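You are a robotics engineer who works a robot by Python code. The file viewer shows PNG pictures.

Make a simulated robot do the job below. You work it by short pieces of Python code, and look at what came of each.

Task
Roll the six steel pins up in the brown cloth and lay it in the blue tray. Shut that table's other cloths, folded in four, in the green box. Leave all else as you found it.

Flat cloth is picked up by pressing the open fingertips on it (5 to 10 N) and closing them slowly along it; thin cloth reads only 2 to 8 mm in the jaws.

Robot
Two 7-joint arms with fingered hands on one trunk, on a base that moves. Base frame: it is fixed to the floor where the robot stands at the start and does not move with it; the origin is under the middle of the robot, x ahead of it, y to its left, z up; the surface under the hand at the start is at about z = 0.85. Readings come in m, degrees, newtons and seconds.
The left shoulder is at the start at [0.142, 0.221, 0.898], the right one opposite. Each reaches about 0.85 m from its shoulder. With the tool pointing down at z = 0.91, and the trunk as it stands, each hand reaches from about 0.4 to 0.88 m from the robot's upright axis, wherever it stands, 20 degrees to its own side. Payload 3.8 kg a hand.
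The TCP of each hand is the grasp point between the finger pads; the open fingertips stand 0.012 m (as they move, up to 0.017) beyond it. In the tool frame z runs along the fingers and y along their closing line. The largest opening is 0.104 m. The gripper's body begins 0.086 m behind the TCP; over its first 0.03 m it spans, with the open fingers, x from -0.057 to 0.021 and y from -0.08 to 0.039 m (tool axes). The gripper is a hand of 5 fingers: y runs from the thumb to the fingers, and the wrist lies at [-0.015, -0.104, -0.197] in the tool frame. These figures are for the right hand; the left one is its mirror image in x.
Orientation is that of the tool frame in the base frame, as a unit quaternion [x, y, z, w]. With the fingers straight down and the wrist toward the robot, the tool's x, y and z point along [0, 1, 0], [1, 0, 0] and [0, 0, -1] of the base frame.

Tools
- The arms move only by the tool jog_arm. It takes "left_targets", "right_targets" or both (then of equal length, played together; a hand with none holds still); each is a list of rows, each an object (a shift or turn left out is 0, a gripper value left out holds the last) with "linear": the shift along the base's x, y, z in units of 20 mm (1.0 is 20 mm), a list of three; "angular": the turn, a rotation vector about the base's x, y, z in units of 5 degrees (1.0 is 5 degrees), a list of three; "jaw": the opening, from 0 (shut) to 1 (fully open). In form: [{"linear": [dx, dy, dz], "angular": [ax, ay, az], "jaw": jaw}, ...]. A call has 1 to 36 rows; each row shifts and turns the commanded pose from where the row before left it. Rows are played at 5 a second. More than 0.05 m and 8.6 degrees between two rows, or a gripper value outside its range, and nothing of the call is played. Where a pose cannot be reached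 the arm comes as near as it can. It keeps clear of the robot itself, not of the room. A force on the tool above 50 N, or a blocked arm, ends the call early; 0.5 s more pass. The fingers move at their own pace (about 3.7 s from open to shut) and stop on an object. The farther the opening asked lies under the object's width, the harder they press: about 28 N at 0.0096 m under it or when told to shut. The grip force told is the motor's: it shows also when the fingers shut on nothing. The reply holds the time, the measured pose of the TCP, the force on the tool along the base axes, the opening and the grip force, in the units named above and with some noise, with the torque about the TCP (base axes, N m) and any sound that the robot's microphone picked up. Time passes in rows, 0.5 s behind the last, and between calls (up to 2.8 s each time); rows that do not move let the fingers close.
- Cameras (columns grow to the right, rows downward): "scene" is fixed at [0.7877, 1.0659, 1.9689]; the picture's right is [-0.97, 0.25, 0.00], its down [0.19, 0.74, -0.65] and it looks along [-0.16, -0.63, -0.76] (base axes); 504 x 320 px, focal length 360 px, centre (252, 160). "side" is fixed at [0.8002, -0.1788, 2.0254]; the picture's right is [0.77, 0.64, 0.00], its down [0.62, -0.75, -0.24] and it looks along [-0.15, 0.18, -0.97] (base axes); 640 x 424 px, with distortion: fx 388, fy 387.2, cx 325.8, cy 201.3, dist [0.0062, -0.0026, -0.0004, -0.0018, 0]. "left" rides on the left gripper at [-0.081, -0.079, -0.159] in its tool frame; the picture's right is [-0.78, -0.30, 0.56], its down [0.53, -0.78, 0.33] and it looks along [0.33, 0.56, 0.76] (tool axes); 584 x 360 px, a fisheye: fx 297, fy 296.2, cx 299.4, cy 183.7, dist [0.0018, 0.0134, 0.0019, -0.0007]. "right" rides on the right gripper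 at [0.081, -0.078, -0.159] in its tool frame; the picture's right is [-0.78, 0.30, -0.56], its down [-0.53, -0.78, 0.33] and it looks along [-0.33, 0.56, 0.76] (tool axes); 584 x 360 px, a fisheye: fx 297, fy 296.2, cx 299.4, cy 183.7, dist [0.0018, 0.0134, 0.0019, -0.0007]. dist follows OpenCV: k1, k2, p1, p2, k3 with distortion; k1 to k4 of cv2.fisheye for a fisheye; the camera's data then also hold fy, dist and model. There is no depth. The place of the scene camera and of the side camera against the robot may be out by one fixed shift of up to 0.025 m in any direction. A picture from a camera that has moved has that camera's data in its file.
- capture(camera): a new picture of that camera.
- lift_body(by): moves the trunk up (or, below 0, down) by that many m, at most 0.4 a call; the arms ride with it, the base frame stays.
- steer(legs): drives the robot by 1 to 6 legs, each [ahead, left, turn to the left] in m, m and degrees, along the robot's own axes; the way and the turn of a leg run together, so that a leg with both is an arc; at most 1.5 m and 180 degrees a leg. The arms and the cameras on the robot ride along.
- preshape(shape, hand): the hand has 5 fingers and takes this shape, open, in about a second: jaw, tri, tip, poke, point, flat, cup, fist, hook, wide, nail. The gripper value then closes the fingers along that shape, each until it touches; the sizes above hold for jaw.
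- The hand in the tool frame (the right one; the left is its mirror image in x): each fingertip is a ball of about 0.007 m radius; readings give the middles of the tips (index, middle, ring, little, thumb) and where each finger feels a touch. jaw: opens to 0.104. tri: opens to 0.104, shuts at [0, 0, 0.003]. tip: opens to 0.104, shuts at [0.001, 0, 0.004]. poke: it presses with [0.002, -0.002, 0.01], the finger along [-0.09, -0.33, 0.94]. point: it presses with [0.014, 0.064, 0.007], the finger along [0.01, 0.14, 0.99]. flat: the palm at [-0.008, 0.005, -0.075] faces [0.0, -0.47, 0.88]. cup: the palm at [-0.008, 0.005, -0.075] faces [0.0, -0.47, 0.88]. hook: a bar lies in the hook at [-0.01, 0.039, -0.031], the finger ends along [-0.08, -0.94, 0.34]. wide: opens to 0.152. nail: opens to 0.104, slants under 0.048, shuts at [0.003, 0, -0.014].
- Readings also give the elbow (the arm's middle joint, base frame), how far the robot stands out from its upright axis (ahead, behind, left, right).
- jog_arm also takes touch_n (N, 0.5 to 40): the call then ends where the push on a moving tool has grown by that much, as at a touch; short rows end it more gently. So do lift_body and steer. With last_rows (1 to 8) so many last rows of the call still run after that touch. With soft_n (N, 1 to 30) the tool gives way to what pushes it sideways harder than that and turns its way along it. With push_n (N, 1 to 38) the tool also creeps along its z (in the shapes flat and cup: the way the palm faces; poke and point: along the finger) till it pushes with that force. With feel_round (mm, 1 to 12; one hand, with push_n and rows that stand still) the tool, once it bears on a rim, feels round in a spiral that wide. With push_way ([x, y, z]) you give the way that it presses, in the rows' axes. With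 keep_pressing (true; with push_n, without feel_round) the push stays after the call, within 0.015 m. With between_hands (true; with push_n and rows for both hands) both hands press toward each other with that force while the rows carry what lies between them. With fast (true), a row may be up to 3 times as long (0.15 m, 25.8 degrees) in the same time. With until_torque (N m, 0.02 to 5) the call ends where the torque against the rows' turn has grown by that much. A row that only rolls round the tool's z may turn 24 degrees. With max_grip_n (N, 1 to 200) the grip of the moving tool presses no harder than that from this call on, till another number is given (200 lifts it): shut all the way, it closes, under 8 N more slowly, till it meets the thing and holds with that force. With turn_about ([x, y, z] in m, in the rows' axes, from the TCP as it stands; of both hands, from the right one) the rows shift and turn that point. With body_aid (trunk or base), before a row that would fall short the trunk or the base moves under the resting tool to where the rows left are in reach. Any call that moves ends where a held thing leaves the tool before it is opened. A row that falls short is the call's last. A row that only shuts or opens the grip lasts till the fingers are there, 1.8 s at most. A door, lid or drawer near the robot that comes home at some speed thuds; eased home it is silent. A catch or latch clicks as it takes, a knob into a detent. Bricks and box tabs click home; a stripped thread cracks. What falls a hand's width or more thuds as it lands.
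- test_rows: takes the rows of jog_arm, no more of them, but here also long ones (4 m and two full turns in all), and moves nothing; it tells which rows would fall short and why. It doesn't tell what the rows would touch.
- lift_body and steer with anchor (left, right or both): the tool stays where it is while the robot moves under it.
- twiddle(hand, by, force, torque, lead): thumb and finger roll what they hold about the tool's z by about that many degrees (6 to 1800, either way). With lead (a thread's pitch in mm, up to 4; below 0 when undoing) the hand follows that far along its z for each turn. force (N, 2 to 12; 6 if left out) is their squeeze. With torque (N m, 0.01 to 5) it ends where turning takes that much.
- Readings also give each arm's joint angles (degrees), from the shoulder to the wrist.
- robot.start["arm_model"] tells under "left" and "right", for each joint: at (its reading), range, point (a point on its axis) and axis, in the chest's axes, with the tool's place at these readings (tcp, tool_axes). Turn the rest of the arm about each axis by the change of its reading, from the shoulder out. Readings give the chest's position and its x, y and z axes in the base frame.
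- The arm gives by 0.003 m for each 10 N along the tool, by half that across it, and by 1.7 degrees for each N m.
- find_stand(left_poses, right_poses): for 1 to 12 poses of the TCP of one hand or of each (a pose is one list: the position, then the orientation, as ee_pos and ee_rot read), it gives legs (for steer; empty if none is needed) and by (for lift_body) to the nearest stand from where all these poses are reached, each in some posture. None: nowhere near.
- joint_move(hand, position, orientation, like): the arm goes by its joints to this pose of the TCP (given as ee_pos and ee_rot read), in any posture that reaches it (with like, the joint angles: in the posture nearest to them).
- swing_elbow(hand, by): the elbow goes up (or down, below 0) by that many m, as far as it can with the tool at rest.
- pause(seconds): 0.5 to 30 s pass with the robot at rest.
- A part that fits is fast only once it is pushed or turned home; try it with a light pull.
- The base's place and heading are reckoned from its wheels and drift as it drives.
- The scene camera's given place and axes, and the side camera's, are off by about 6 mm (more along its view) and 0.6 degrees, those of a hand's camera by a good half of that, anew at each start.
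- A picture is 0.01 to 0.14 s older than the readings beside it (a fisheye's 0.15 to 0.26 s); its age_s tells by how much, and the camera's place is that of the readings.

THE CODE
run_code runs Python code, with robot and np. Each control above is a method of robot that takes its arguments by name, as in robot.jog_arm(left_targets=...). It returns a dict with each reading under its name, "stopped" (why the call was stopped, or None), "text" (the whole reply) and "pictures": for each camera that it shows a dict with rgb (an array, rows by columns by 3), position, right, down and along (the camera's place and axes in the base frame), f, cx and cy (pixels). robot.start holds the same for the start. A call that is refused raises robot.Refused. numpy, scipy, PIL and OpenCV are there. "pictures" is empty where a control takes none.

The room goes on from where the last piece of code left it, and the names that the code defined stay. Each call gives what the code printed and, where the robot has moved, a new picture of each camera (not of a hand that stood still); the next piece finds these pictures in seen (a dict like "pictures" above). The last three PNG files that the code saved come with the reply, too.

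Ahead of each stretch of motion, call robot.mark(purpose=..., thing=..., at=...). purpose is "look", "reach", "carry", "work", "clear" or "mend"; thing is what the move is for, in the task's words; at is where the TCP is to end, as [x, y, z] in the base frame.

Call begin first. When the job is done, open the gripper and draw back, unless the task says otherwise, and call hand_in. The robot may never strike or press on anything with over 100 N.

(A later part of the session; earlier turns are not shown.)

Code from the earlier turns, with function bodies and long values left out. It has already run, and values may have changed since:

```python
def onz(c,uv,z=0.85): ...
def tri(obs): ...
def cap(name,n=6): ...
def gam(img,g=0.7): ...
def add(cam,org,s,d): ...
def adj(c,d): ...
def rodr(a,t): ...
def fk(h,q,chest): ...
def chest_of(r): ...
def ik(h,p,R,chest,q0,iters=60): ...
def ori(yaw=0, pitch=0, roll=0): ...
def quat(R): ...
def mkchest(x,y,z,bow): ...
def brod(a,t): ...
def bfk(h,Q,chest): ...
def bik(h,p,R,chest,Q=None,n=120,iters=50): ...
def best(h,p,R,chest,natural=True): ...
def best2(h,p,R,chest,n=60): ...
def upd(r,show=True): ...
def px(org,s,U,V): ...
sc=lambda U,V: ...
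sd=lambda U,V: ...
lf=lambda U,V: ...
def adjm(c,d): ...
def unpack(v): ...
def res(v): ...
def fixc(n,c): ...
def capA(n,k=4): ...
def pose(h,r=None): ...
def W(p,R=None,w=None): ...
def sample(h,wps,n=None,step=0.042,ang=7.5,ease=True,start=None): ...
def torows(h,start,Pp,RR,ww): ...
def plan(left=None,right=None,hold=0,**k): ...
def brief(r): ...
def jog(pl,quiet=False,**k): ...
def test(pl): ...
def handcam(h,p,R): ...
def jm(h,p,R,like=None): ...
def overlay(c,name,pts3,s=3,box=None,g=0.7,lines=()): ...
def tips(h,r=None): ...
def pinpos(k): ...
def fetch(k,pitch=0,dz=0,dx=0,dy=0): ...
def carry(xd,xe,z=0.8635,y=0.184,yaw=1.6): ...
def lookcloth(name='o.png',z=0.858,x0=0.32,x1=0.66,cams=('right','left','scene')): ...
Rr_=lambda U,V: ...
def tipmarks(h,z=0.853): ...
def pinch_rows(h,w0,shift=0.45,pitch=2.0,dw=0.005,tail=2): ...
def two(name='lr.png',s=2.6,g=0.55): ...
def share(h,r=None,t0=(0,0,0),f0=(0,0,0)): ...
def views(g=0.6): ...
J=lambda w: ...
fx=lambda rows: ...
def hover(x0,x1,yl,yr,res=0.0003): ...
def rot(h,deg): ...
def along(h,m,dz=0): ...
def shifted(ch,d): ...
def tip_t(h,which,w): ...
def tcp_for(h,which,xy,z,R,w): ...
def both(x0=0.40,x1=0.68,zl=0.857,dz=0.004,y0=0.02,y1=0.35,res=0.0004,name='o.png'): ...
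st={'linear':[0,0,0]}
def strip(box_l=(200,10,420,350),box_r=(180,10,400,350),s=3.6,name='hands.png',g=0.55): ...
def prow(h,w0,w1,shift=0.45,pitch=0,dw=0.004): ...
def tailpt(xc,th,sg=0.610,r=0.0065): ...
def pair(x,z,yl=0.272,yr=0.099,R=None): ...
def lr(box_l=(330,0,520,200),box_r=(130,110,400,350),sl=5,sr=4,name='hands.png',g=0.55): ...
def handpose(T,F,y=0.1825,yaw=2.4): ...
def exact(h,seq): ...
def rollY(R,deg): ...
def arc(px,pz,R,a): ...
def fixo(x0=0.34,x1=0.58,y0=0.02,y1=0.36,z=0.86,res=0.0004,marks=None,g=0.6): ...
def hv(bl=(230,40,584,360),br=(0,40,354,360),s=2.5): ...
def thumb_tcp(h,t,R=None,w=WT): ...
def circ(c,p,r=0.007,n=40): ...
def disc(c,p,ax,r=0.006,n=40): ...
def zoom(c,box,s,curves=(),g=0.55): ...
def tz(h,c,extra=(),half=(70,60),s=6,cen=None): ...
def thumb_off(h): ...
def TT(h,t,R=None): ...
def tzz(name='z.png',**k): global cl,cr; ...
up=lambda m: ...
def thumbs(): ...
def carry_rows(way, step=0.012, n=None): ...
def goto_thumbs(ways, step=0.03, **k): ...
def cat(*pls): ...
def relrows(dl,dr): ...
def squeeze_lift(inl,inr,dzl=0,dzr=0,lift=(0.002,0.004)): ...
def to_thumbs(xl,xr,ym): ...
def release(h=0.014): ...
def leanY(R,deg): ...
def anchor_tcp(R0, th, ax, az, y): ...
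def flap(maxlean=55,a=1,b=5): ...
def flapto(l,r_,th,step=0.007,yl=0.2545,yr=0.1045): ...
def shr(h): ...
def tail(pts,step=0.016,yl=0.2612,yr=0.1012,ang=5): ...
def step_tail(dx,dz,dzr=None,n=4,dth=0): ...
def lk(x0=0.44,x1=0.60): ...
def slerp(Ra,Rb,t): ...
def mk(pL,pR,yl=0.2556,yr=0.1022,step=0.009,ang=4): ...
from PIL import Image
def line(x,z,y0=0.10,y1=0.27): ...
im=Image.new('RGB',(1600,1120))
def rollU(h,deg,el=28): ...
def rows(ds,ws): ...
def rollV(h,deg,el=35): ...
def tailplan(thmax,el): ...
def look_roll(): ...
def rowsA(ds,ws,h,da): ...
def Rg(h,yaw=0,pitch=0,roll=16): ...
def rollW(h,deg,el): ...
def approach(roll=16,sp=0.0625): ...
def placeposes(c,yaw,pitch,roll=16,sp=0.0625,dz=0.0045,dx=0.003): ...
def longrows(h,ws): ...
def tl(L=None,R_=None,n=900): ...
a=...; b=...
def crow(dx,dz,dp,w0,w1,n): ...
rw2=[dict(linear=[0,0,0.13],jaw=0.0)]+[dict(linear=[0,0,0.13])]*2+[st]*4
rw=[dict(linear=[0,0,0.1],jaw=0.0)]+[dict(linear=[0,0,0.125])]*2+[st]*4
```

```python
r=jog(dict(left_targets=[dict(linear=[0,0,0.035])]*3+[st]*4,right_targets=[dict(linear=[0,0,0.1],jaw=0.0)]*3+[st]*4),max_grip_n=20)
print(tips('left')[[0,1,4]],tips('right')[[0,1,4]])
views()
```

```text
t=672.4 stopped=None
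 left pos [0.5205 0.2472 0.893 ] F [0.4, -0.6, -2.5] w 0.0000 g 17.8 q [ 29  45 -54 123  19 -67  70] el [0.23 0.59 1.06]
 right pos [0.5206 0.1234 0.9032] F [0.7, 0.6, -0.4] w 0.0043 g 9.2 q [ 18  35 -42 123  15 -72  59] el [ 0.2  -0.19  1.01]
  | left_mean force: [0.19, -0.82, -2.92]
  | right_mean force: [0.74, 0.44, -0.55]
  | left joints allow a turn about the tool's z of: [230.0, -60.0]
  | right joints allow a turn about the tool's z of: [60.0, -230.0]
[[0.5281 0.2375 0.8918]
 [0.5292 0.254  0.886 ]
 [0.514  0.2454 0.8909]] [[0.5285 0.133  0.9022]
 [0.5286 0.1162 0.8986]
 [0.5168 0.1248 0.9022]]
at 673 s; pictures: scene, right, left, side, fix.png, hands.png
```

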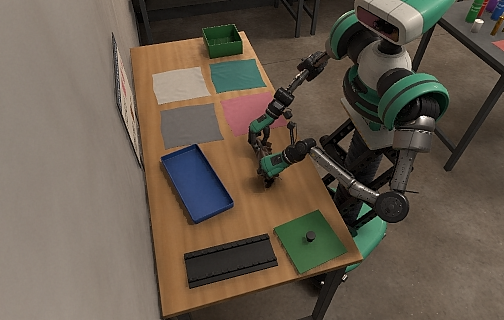

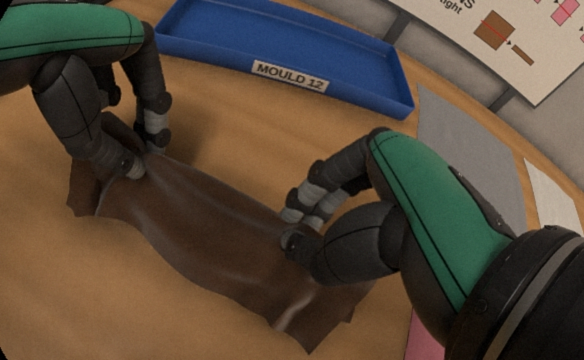

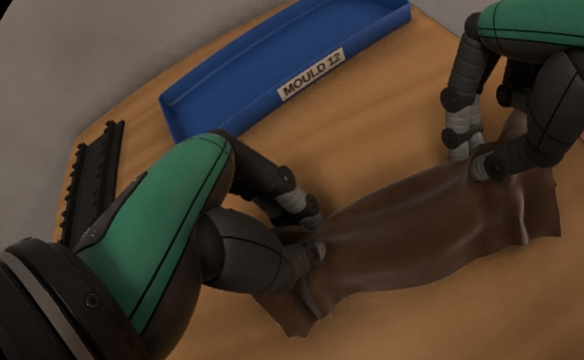

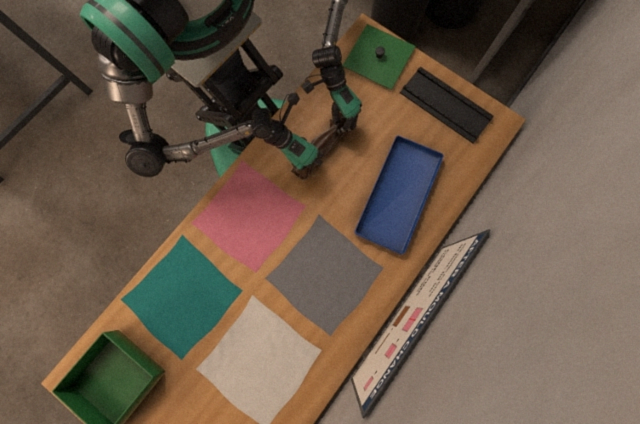

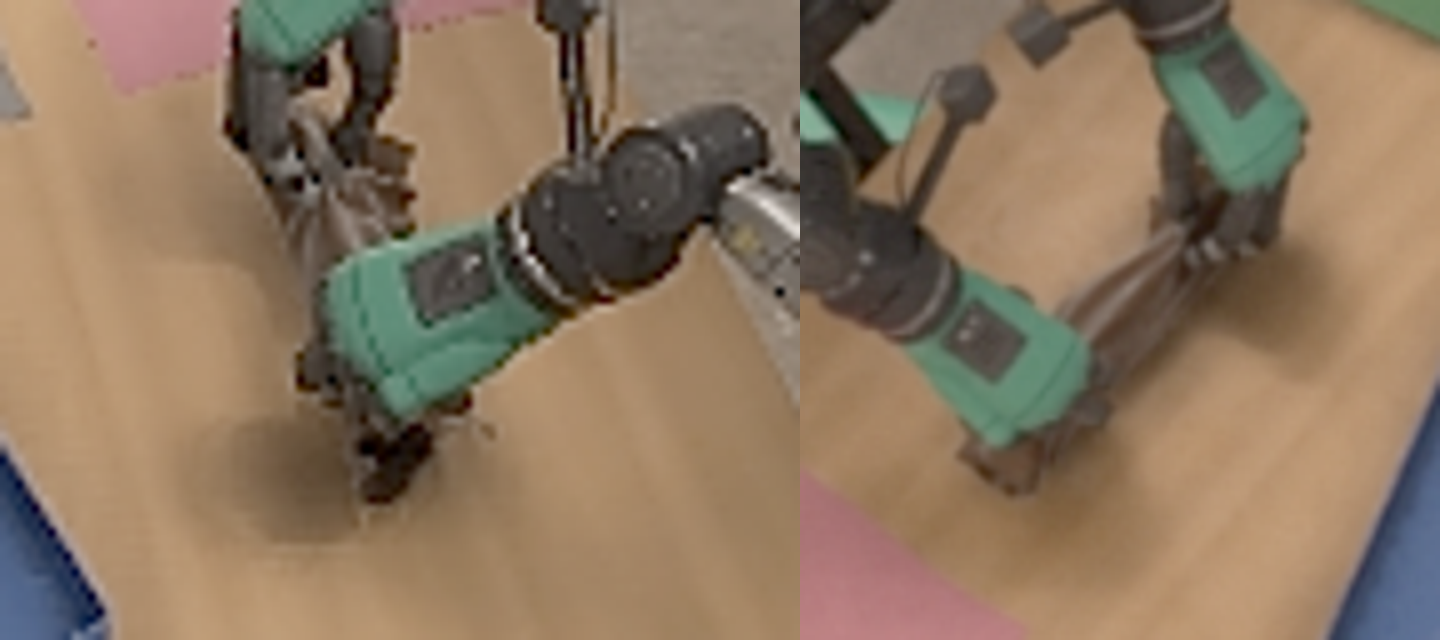

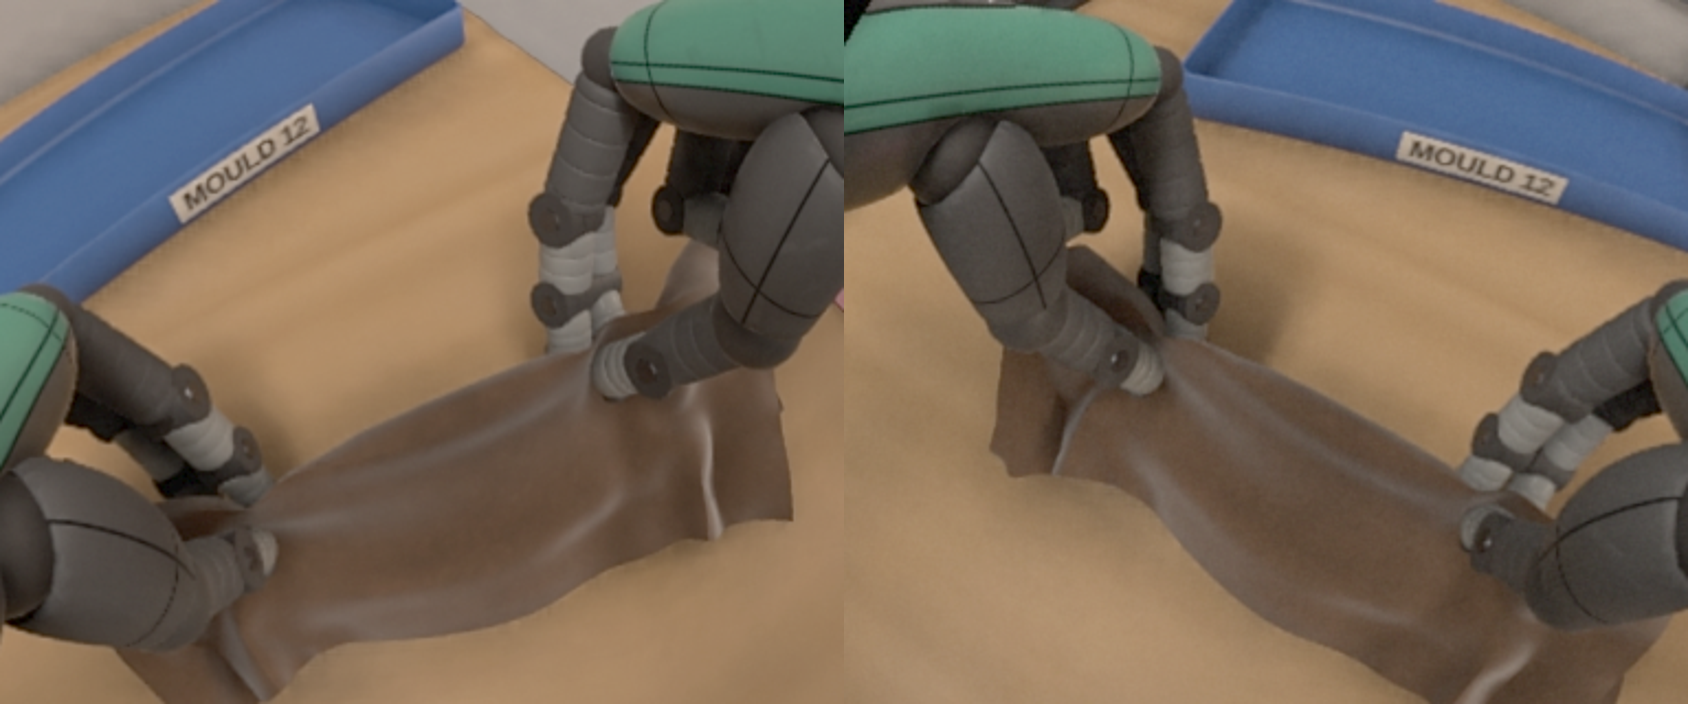

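```python
fixo(0.42,0.60,0.02,0.34,z=0.858,res=0.0004)
both(0.42,0.60,zl=0.853,res=0.00035,y0=0.03,y1=0.33)
cs=capA('side',16); cc=capA('scene',16)
def ln(p,q,n=8): return np.linspace(p,q,n)
a=zoom(cc,(245,130,295,200),14,curves=[ln((0.494,0.03,0.85),(0.494,0.32,0.85)),ln((0.544,0.03,0.85),(0.544,0.32,0.85))],g=0.45)
b=zoom(cs,(280,110,360,190),12,curves=[ln((0.494,0.03,0.85),(0.494,0.32,0.85)),ln((0.544,0.03,0.85),(0.544,0.32,0.85))],g=0.45)
im=Image.new('RGB',(1660,980)); im.paste(Image.fromarray(a),(0,0)); im.paste(Image.fromarray(b),(700,0)); im.save('z.png')
```

```text
Traceback (most recent call last):
  File "code285", line 5, in <module>
    a=zoom(cc,(245,130,295,200),14,curves=[ln((0.494,0.03,0.85),(0.494,0.32,0.85)),ln((0.544,0.03,0.85),(0.544,0.32,0.85))],g=0.45)
  File "code171", line 12, in zoom
    q=((np.array(cv)-[box[0],box[1]]+0.5)*s-0.5)
        ~~~~~~~~~~~~^~~~~~~~~~~~~~~~
ValueError: operands could not be broadcast together with shapes (8,3) (2,)
at 673 s; pictures: fo.png, o.png
```

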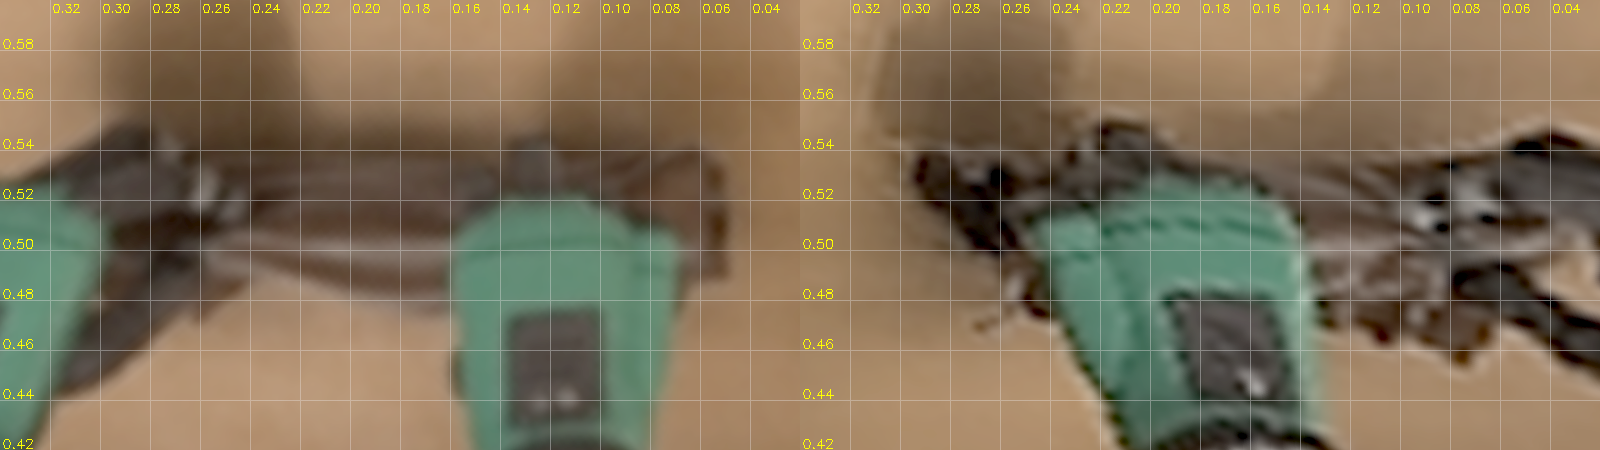

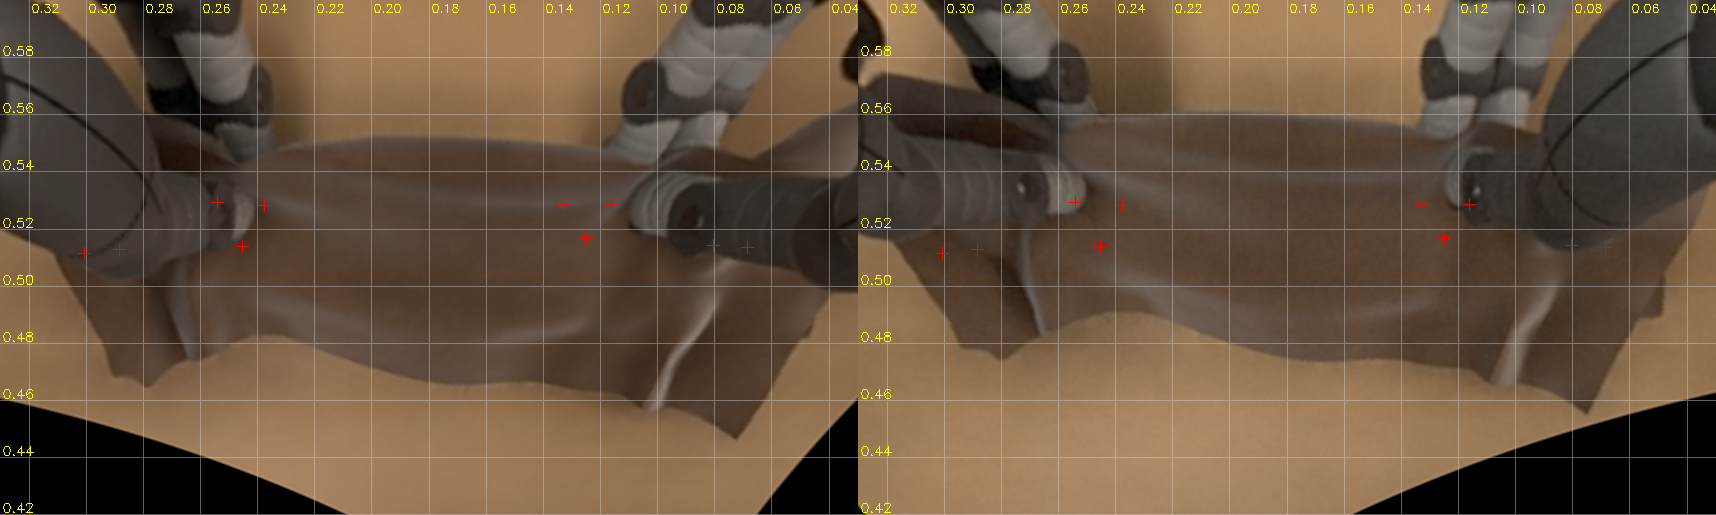

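```python
r=jog(dict(left_targets=[dict(linear=[0,0,0.05])]*4+[st]*4,right_targets=[dict(linear=[0,0,0.1])]*4+[st]*4))
print(tips('left')[[0,1,4]],tips('right')[[0,1,4]])
fixo(0.42,0.60,0.02,0.34,z=0.858,res=0.0004)
hv((200,60,584,360),(0,60,384,360),2.2)
```

```text
t=674.3 stopped=None
 left pos [0.5205 0.2467 0.8967] F [-0.3, -0.1, -3.5] w 0.0000 g 19.9 q [ 29  45 -54 123  19 -67  70] el [0.23 0.59 1.06]
 right pos [0.5206 0.1229 0.9111] F [0.9, 0.7, -0.6] w 0.0046 g 9.5 q [ 19  35 -41 124  16 -73  59] el [ 0.21 -0.19  1.01]
  | left_mean force: [-0.24, -0.29, -3.69]
  | right_mean force: [0.77, 0.63, -0.67]
  | left joints allow a turn about the tool's z of: [230.0, -60.0]
  | right joints allow a turn about the tool's z of: [60.0, -230.0]
[[0.5276 0.2357 0.8962]
 [0.5299 0.253  0.89  ]
 [0.5149 0.2445 0.8948]] [[0.5285 0.1325 0.9101]
 [0.5284 0.1146 0.9069]
 [0.5168 0.1243 0.9101]]
at 674 s; pictures: scene, right, left, side, fo.png, hands.png
```

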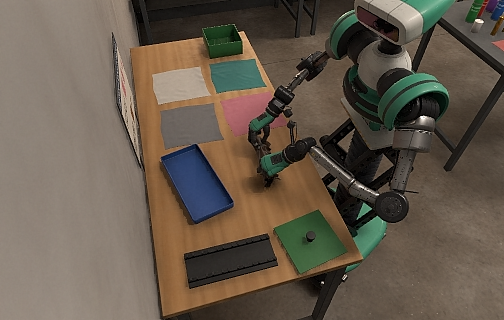

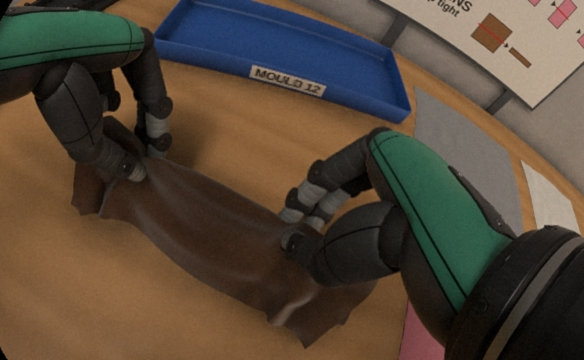

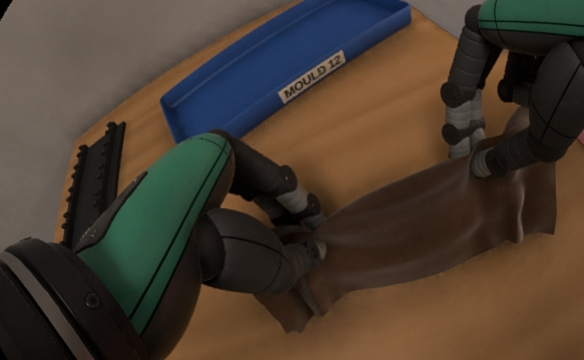

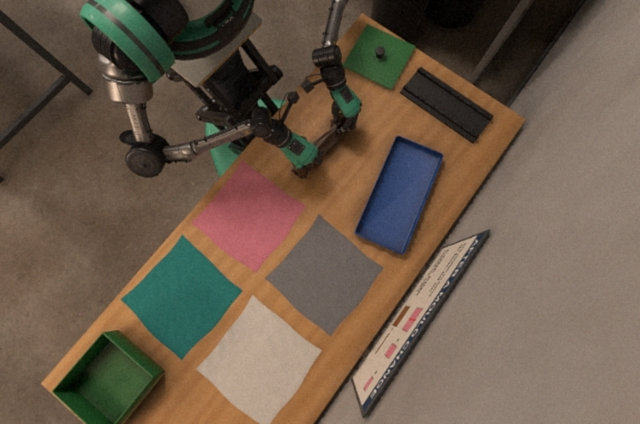

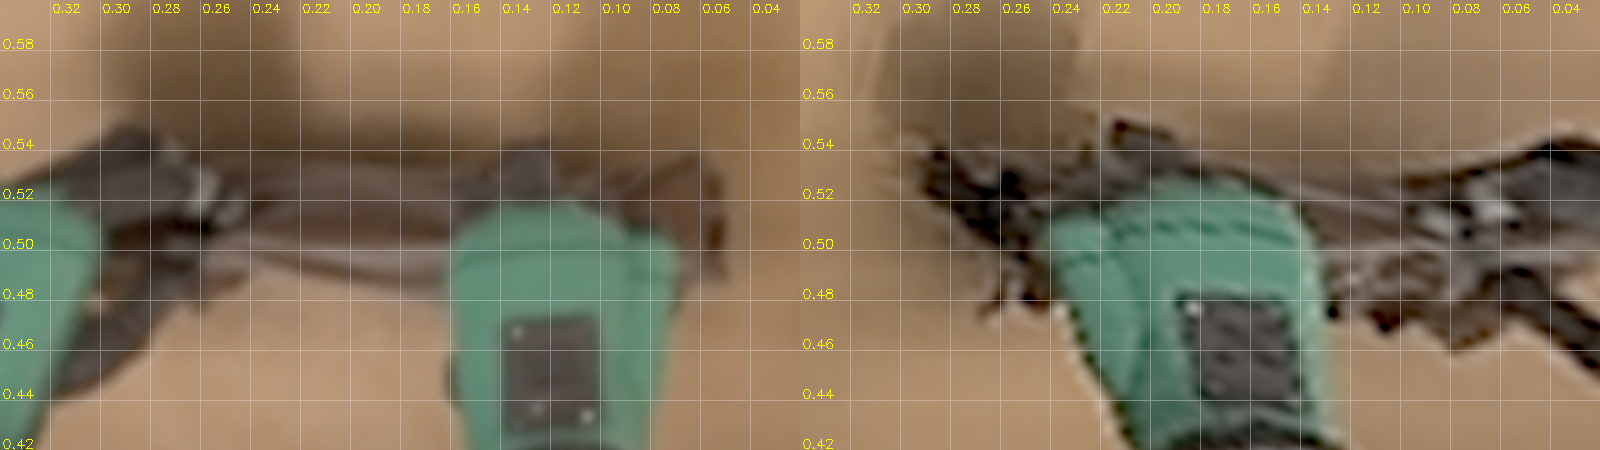

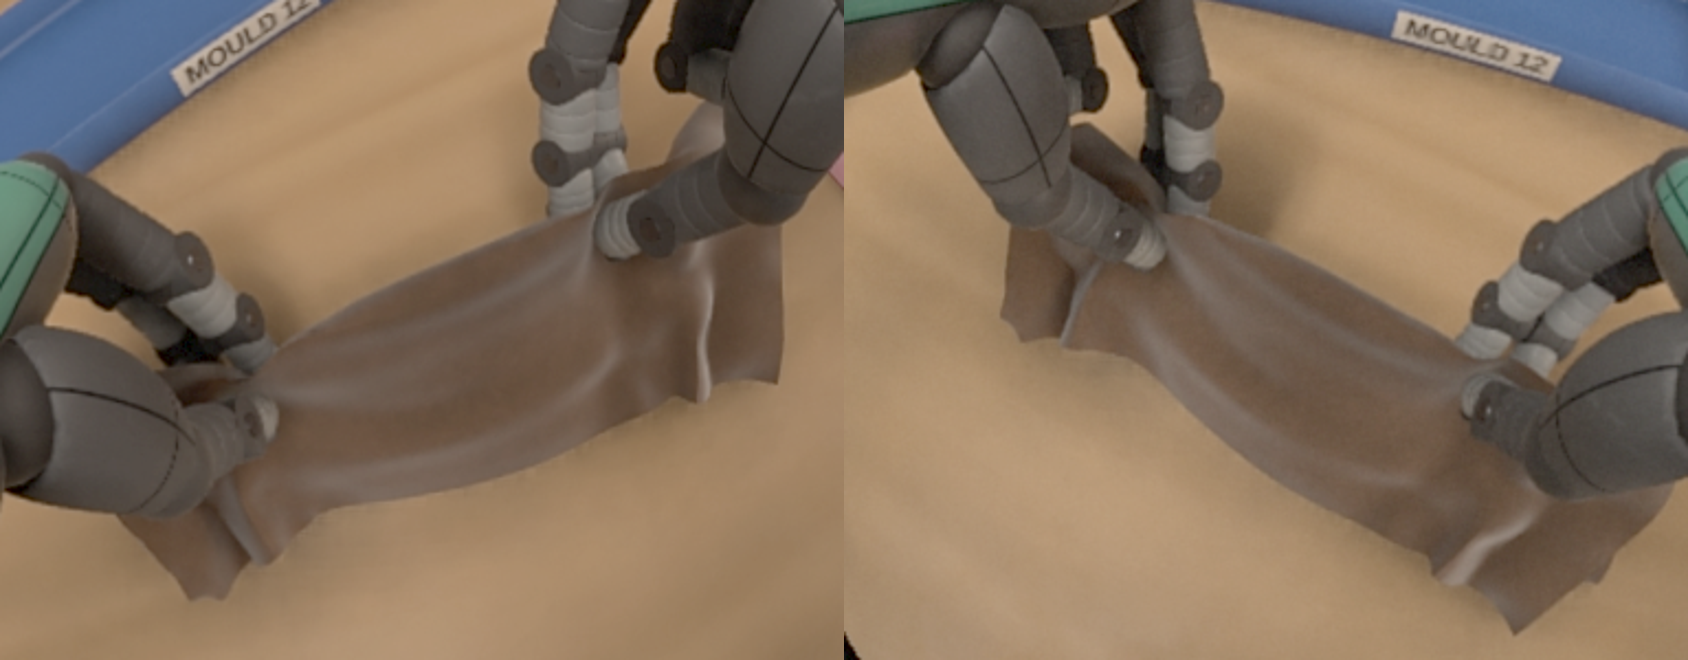

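```python
robot.mark(purpose='mend', thing='rolled brown cloth (new grip at its right end)', at=[0.515,0.078,0.866])
r=jog(dict(left_targets=[dict(linear=[0,0,-0.03])]*5+[st]*2,right_targets=[dict(linear=[0.01,0,-0.18])]*5+[st]*2))
fixo(0.42,0.60,0.02,0.34,z=0.858,res=0.0004)
hv((200,60,584,360),(0,60,384,360),2.2)
```

```text
t=675.8 stopped=None
 left pos [0.5201 0.2467 0.8949] F [0.6, -0.5, -1.4] w 0.0000 g 19.4 q [ 29  45 -54 123  19 -67  70] el [0.23 0.59 1.05]
 right pos [0.5215 0.1233 0.8931] F [0.8, 0.7, 0.2] w 0.0046 g 9.9 q [ 18  35 -42 122  14 -70  59] el [ 0.2  -0.19  1.01]
  | left_mean force: [0.78, -0.33, -1.49]
  | right_mean force: [0.68, 0.71, 0.32]
  | left joints allow a turn about the tool's z of: [230.0, -60.0]
  | right joints allow a turn about the tool's z of: [60.0, -230.0]
at 676 s; pictures: scene, right, side, fo.png, hands.png
```

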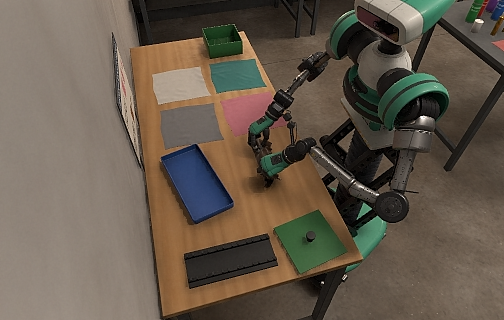

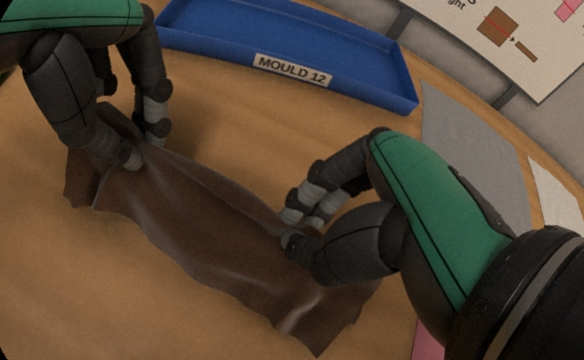

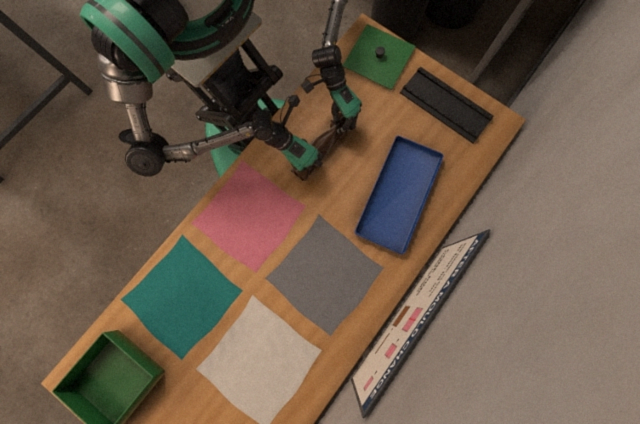

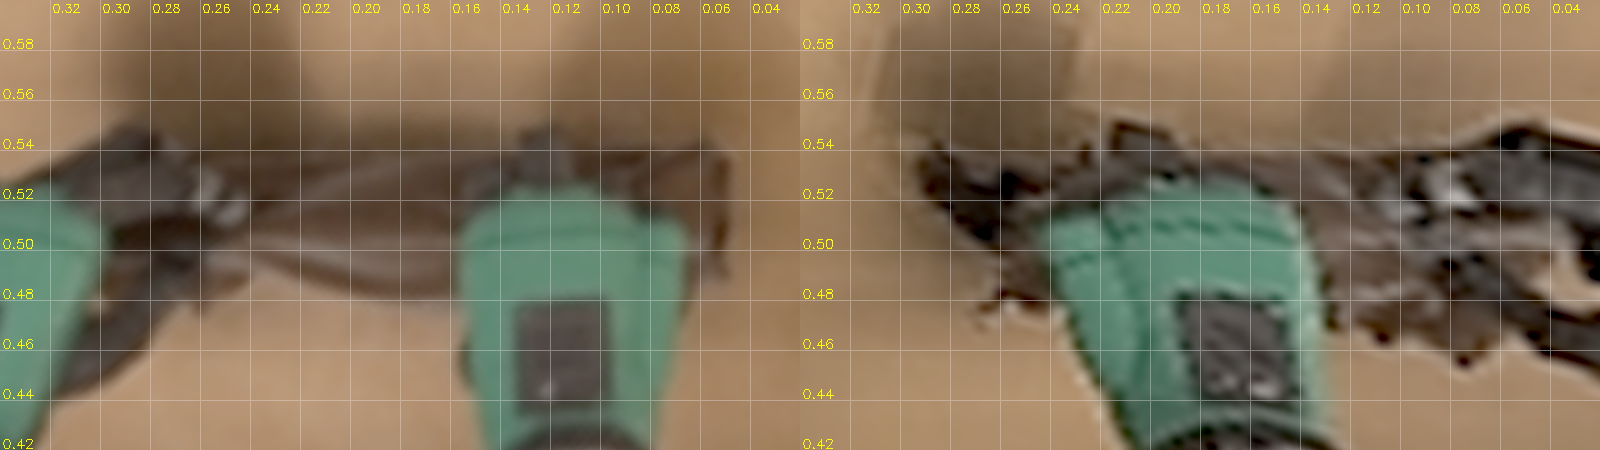

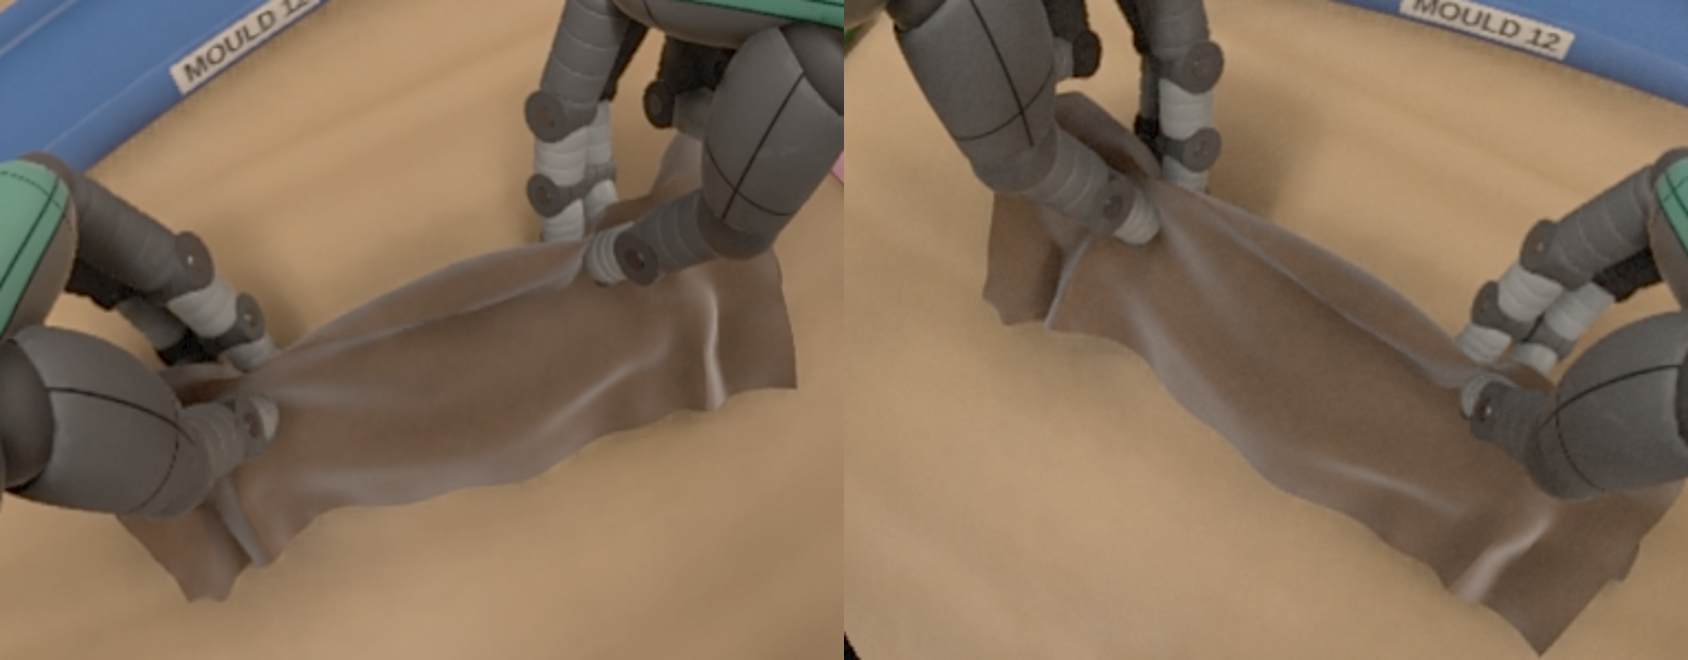

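```python
r=jog(plan(right=[W((0.508,0.123,0.891),Rg('right',0,2,16))],step=0.005),quiet=True)
print(r['right_force'],r['left_force'])
R_=[W((0.508,0.123,0.893),Rg('right',0,2,16),0.018),W((0.509,0.119,0.903),Rg('right',0,2,14),0.036),W((0.512,0.098,0.912),Rg('right',0,1,8),0.058),W((0.514,0.078,0.908),Rg('right',0,0,1),0.075)]
pl=plan(right=R_,step=0.008,ang=5,hold=2)
print(len(pl['right_targets']))
r=jog(pl)
fixo(0.42,0.60,0.02,0.34,z=0.858,res=0.0004)
both(0.42,0.60,zl=0.855,res=0.00035,y0=0.02,y1=0.32)
hv((200,60,584,360),(0,60,384,360),2.2)
```

```text
[1.5, 0.7, 0.6] [0.3, -0.7, -1.5]
11
t=679.4 stopped=None
 left pos [0.52   0.2467 0.8947] F [0.5, -0.3, -2.3] w 0.0000 g 19.8 q [ 29  45 -54 123  19 -67  70] el [0.23 0.59 1.05]
 right pos [0.5131 0.0774 0.9073] F [0.4, 0.5, 0.1] w 0.0748 g 0.0 q [ 22  37 -44 125  12 -86  54] el [ 0.22 -0.2   1.02]
  | left_mean force: [0.55, -0.28, -2.13]
  | right_mean force: [0.54, 0.46, 0.3]
  | right joints allow a turn about the tool's z of: [40.0, -230.0]
at 679 s; pictures: scene, right, side, fo.png, o.png, hands.png
```

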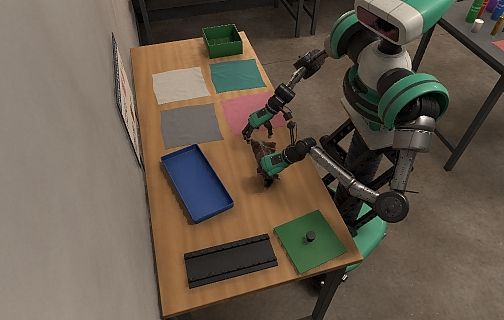

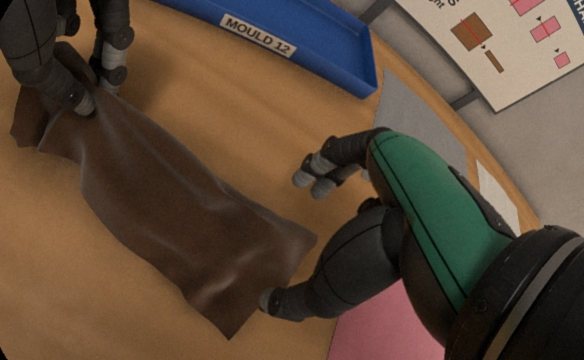

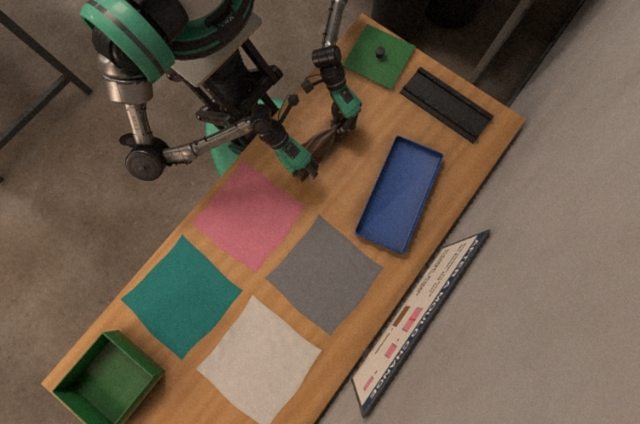

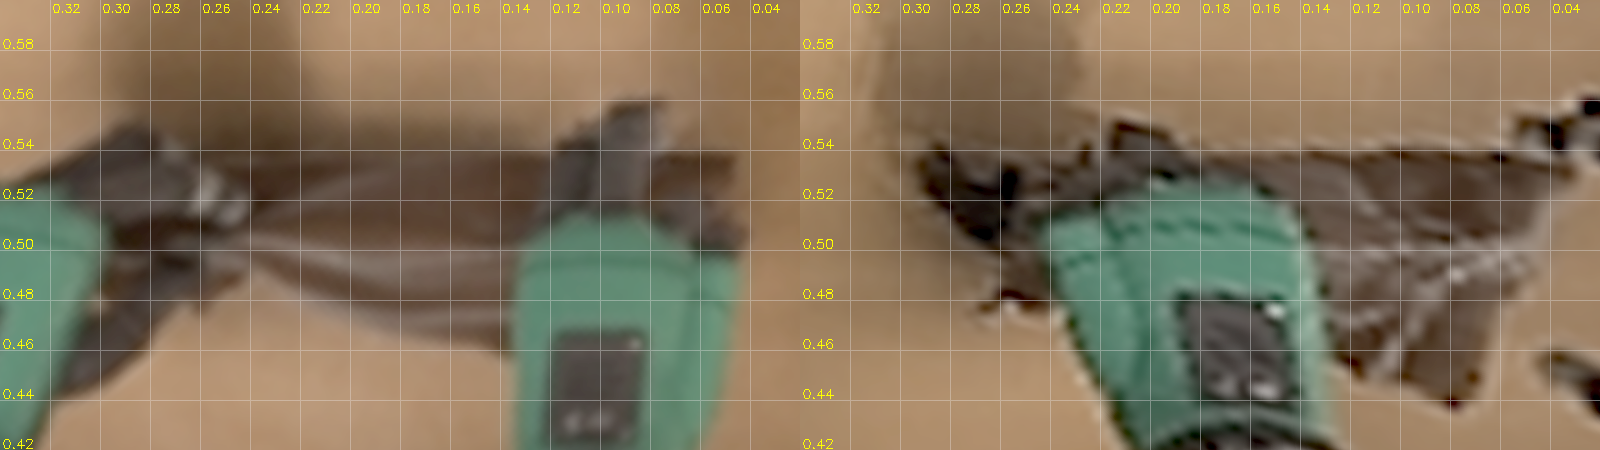

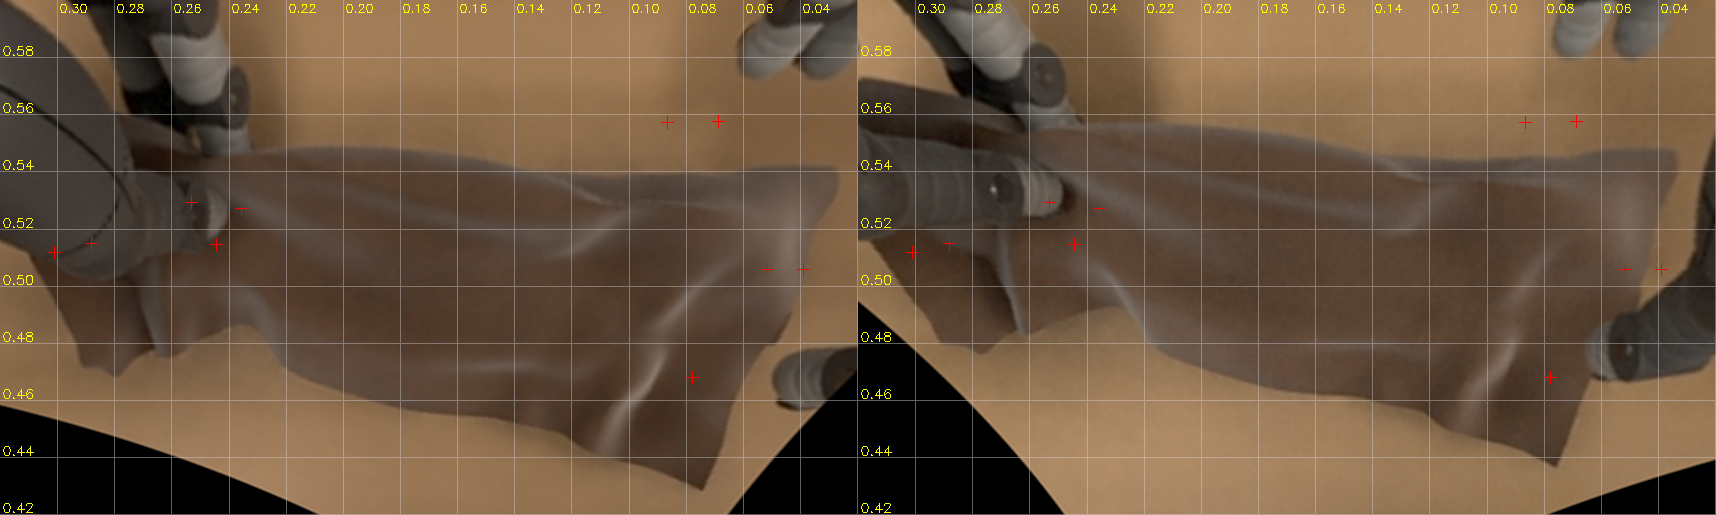

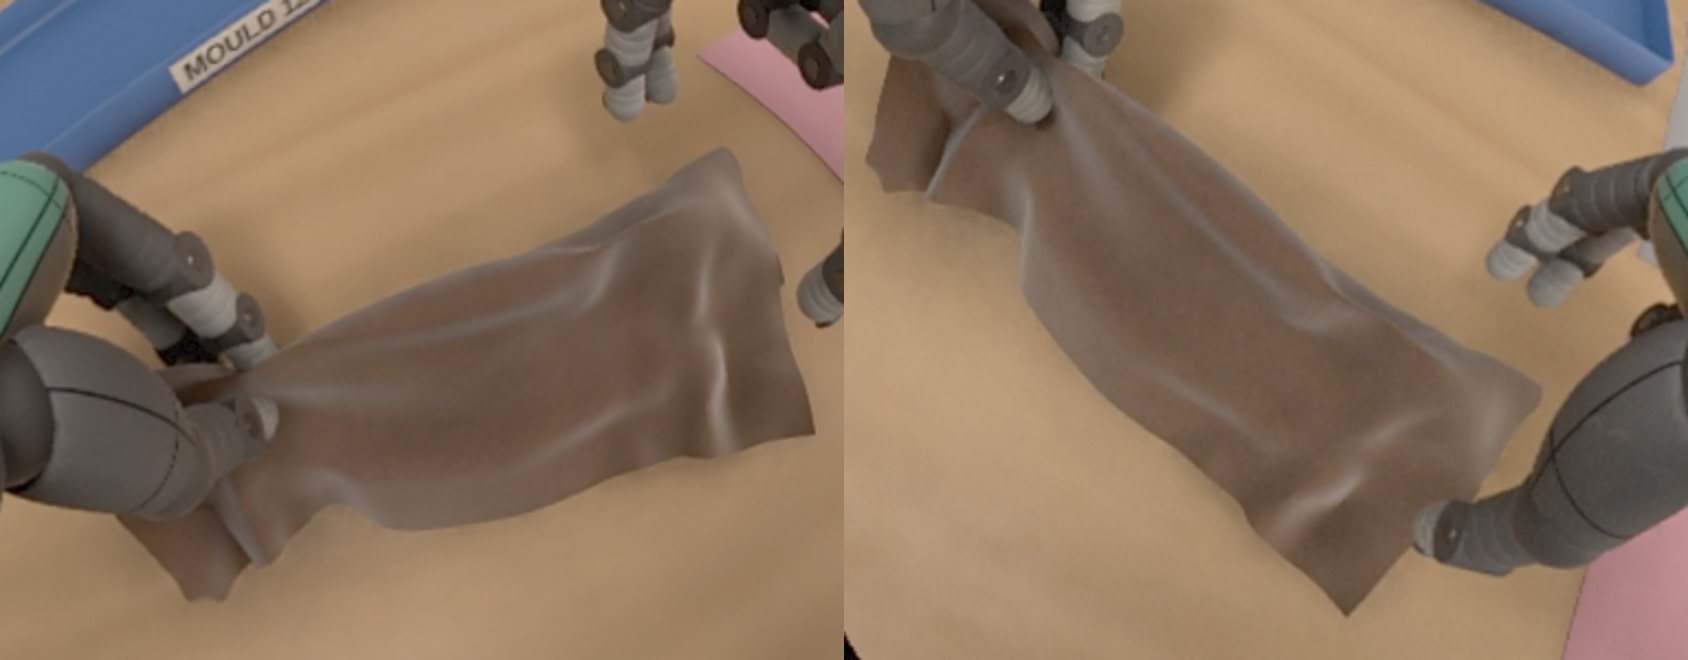

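```python
r=jog(plan(right=[W((0.5135,0.078,0.880),Rg('right',0,0.6,0),0.075),W((0.5135,0.078,0.8675),Rg('right',0,0.6,0),0.075)],step=0.012),touch_n=3)
print(tips('right')[[0,1,4]])
hv((200,60,584,360),(0,60,384,360),2.2)
```

```text
t=681.4 stopped=None
 left pos [0.5201 0.2467 0.8946] F [0.5, -0.3, -2.1] w 0.0000 g 19.6 q [ 29  45 -54 123  19 -67  70] el [0.23 0.59 1.05]
 right pos [0.5142 0.0784 0.8679] F [0.5, 0.0, 0.2] w 0.0748 g 0.0 q [ 21  37 -47 121   8 -80  56] el [ 0.21 -0.2   1.02]
  | right joints allow a turn about the tool's z of: [70.0, -230.0]
[[0.5585 0.0873 0.8642]
 [0.5588 0.0697 0.8643]
 [0.4691 0.0787 0.8645]]
at 681 s; pictures: scene, right, side, hands.png
```

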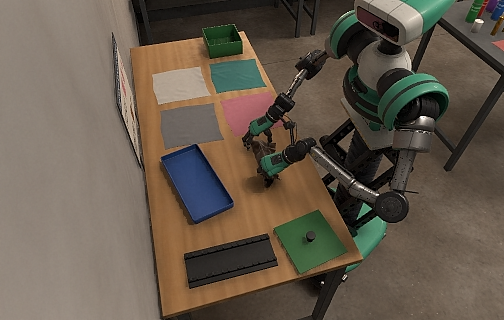

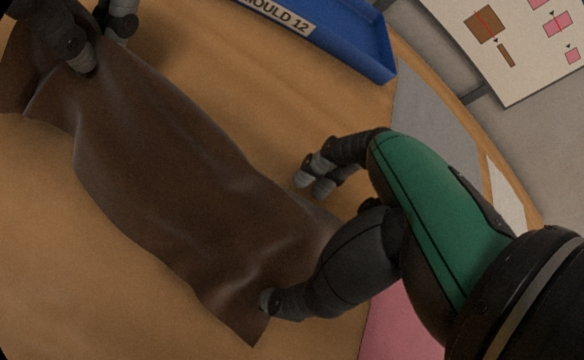

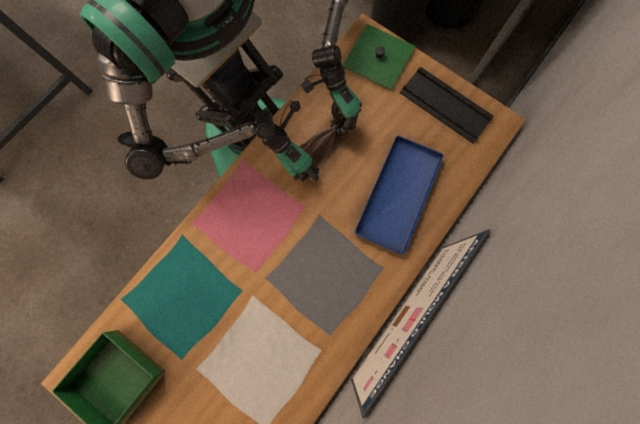

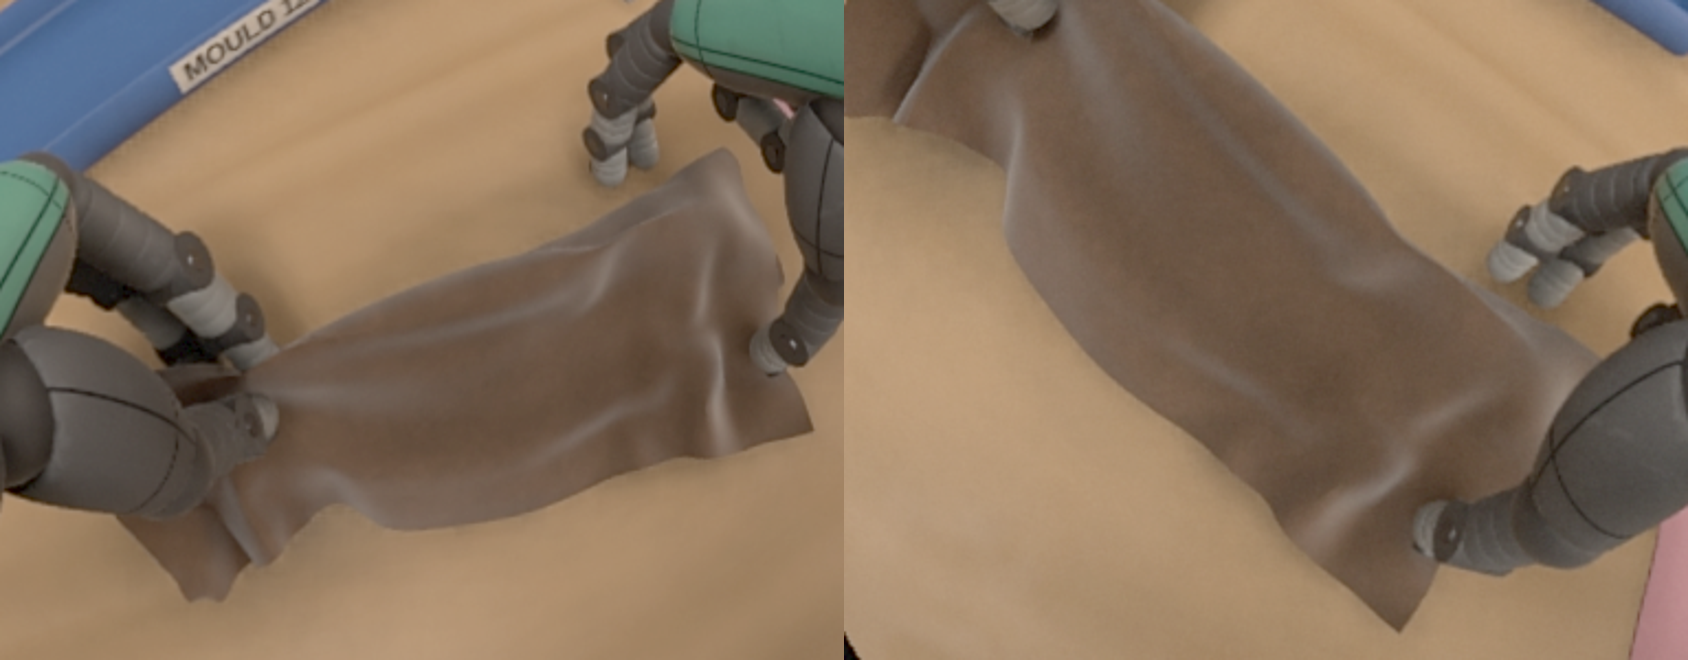

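```python
r=jog(dict(right_targets=[st]*3),quiet=True,push_n=7,max_grip_n=15)
print(pose('right')[0],r['right_force'],r.get('right_touch'))
rw=[dict(linear=[0.01,0.01,0],jaw=w/0.104) for w in np.arange(0.070,0.019,-0.005)]
r=jog(dict(right_targets=rw+[st]),push_n=7)
print(tips('right')[[0,1,4]])
hv((200,60,584,360),(0,60,384,360),2.2)
```

```text
[0.5143 0.0789 0.8645] [1.3, -0.5, 9.1] [None, [-0.0107, 0.0453, 0.0121], None, None, None]
t=688.5 stopped=None
 left pos [0.5199 0.2466 0.8946] F [0.4, 0.0, -2.3] w 0.0000 g 20.3 q [ 29  45 -54 123  19 -67  70] el [0.23 0.59 1.05]
 right pos [0.5168 0.0804 0.864 ] F [1.2, -0.3, 7.9] w 0.0130 g 0.8 q [ 21  36 -48 120   7 -80  56] el [ 0.21 -0.19  1.02]
  | right_touch: [[0.0093, 0.0125, 0.0119], -, -, -, -]
  | right joints allow a turn about the tool's z of: [80.0, -230.0]
[[0.5284 0.0878 0.8603]
 [0.53   0.0715 0.8614]
 [0.5072 0.0812 0.8624]]
at 688 s; pictures: scene, right, side, hands.png
```

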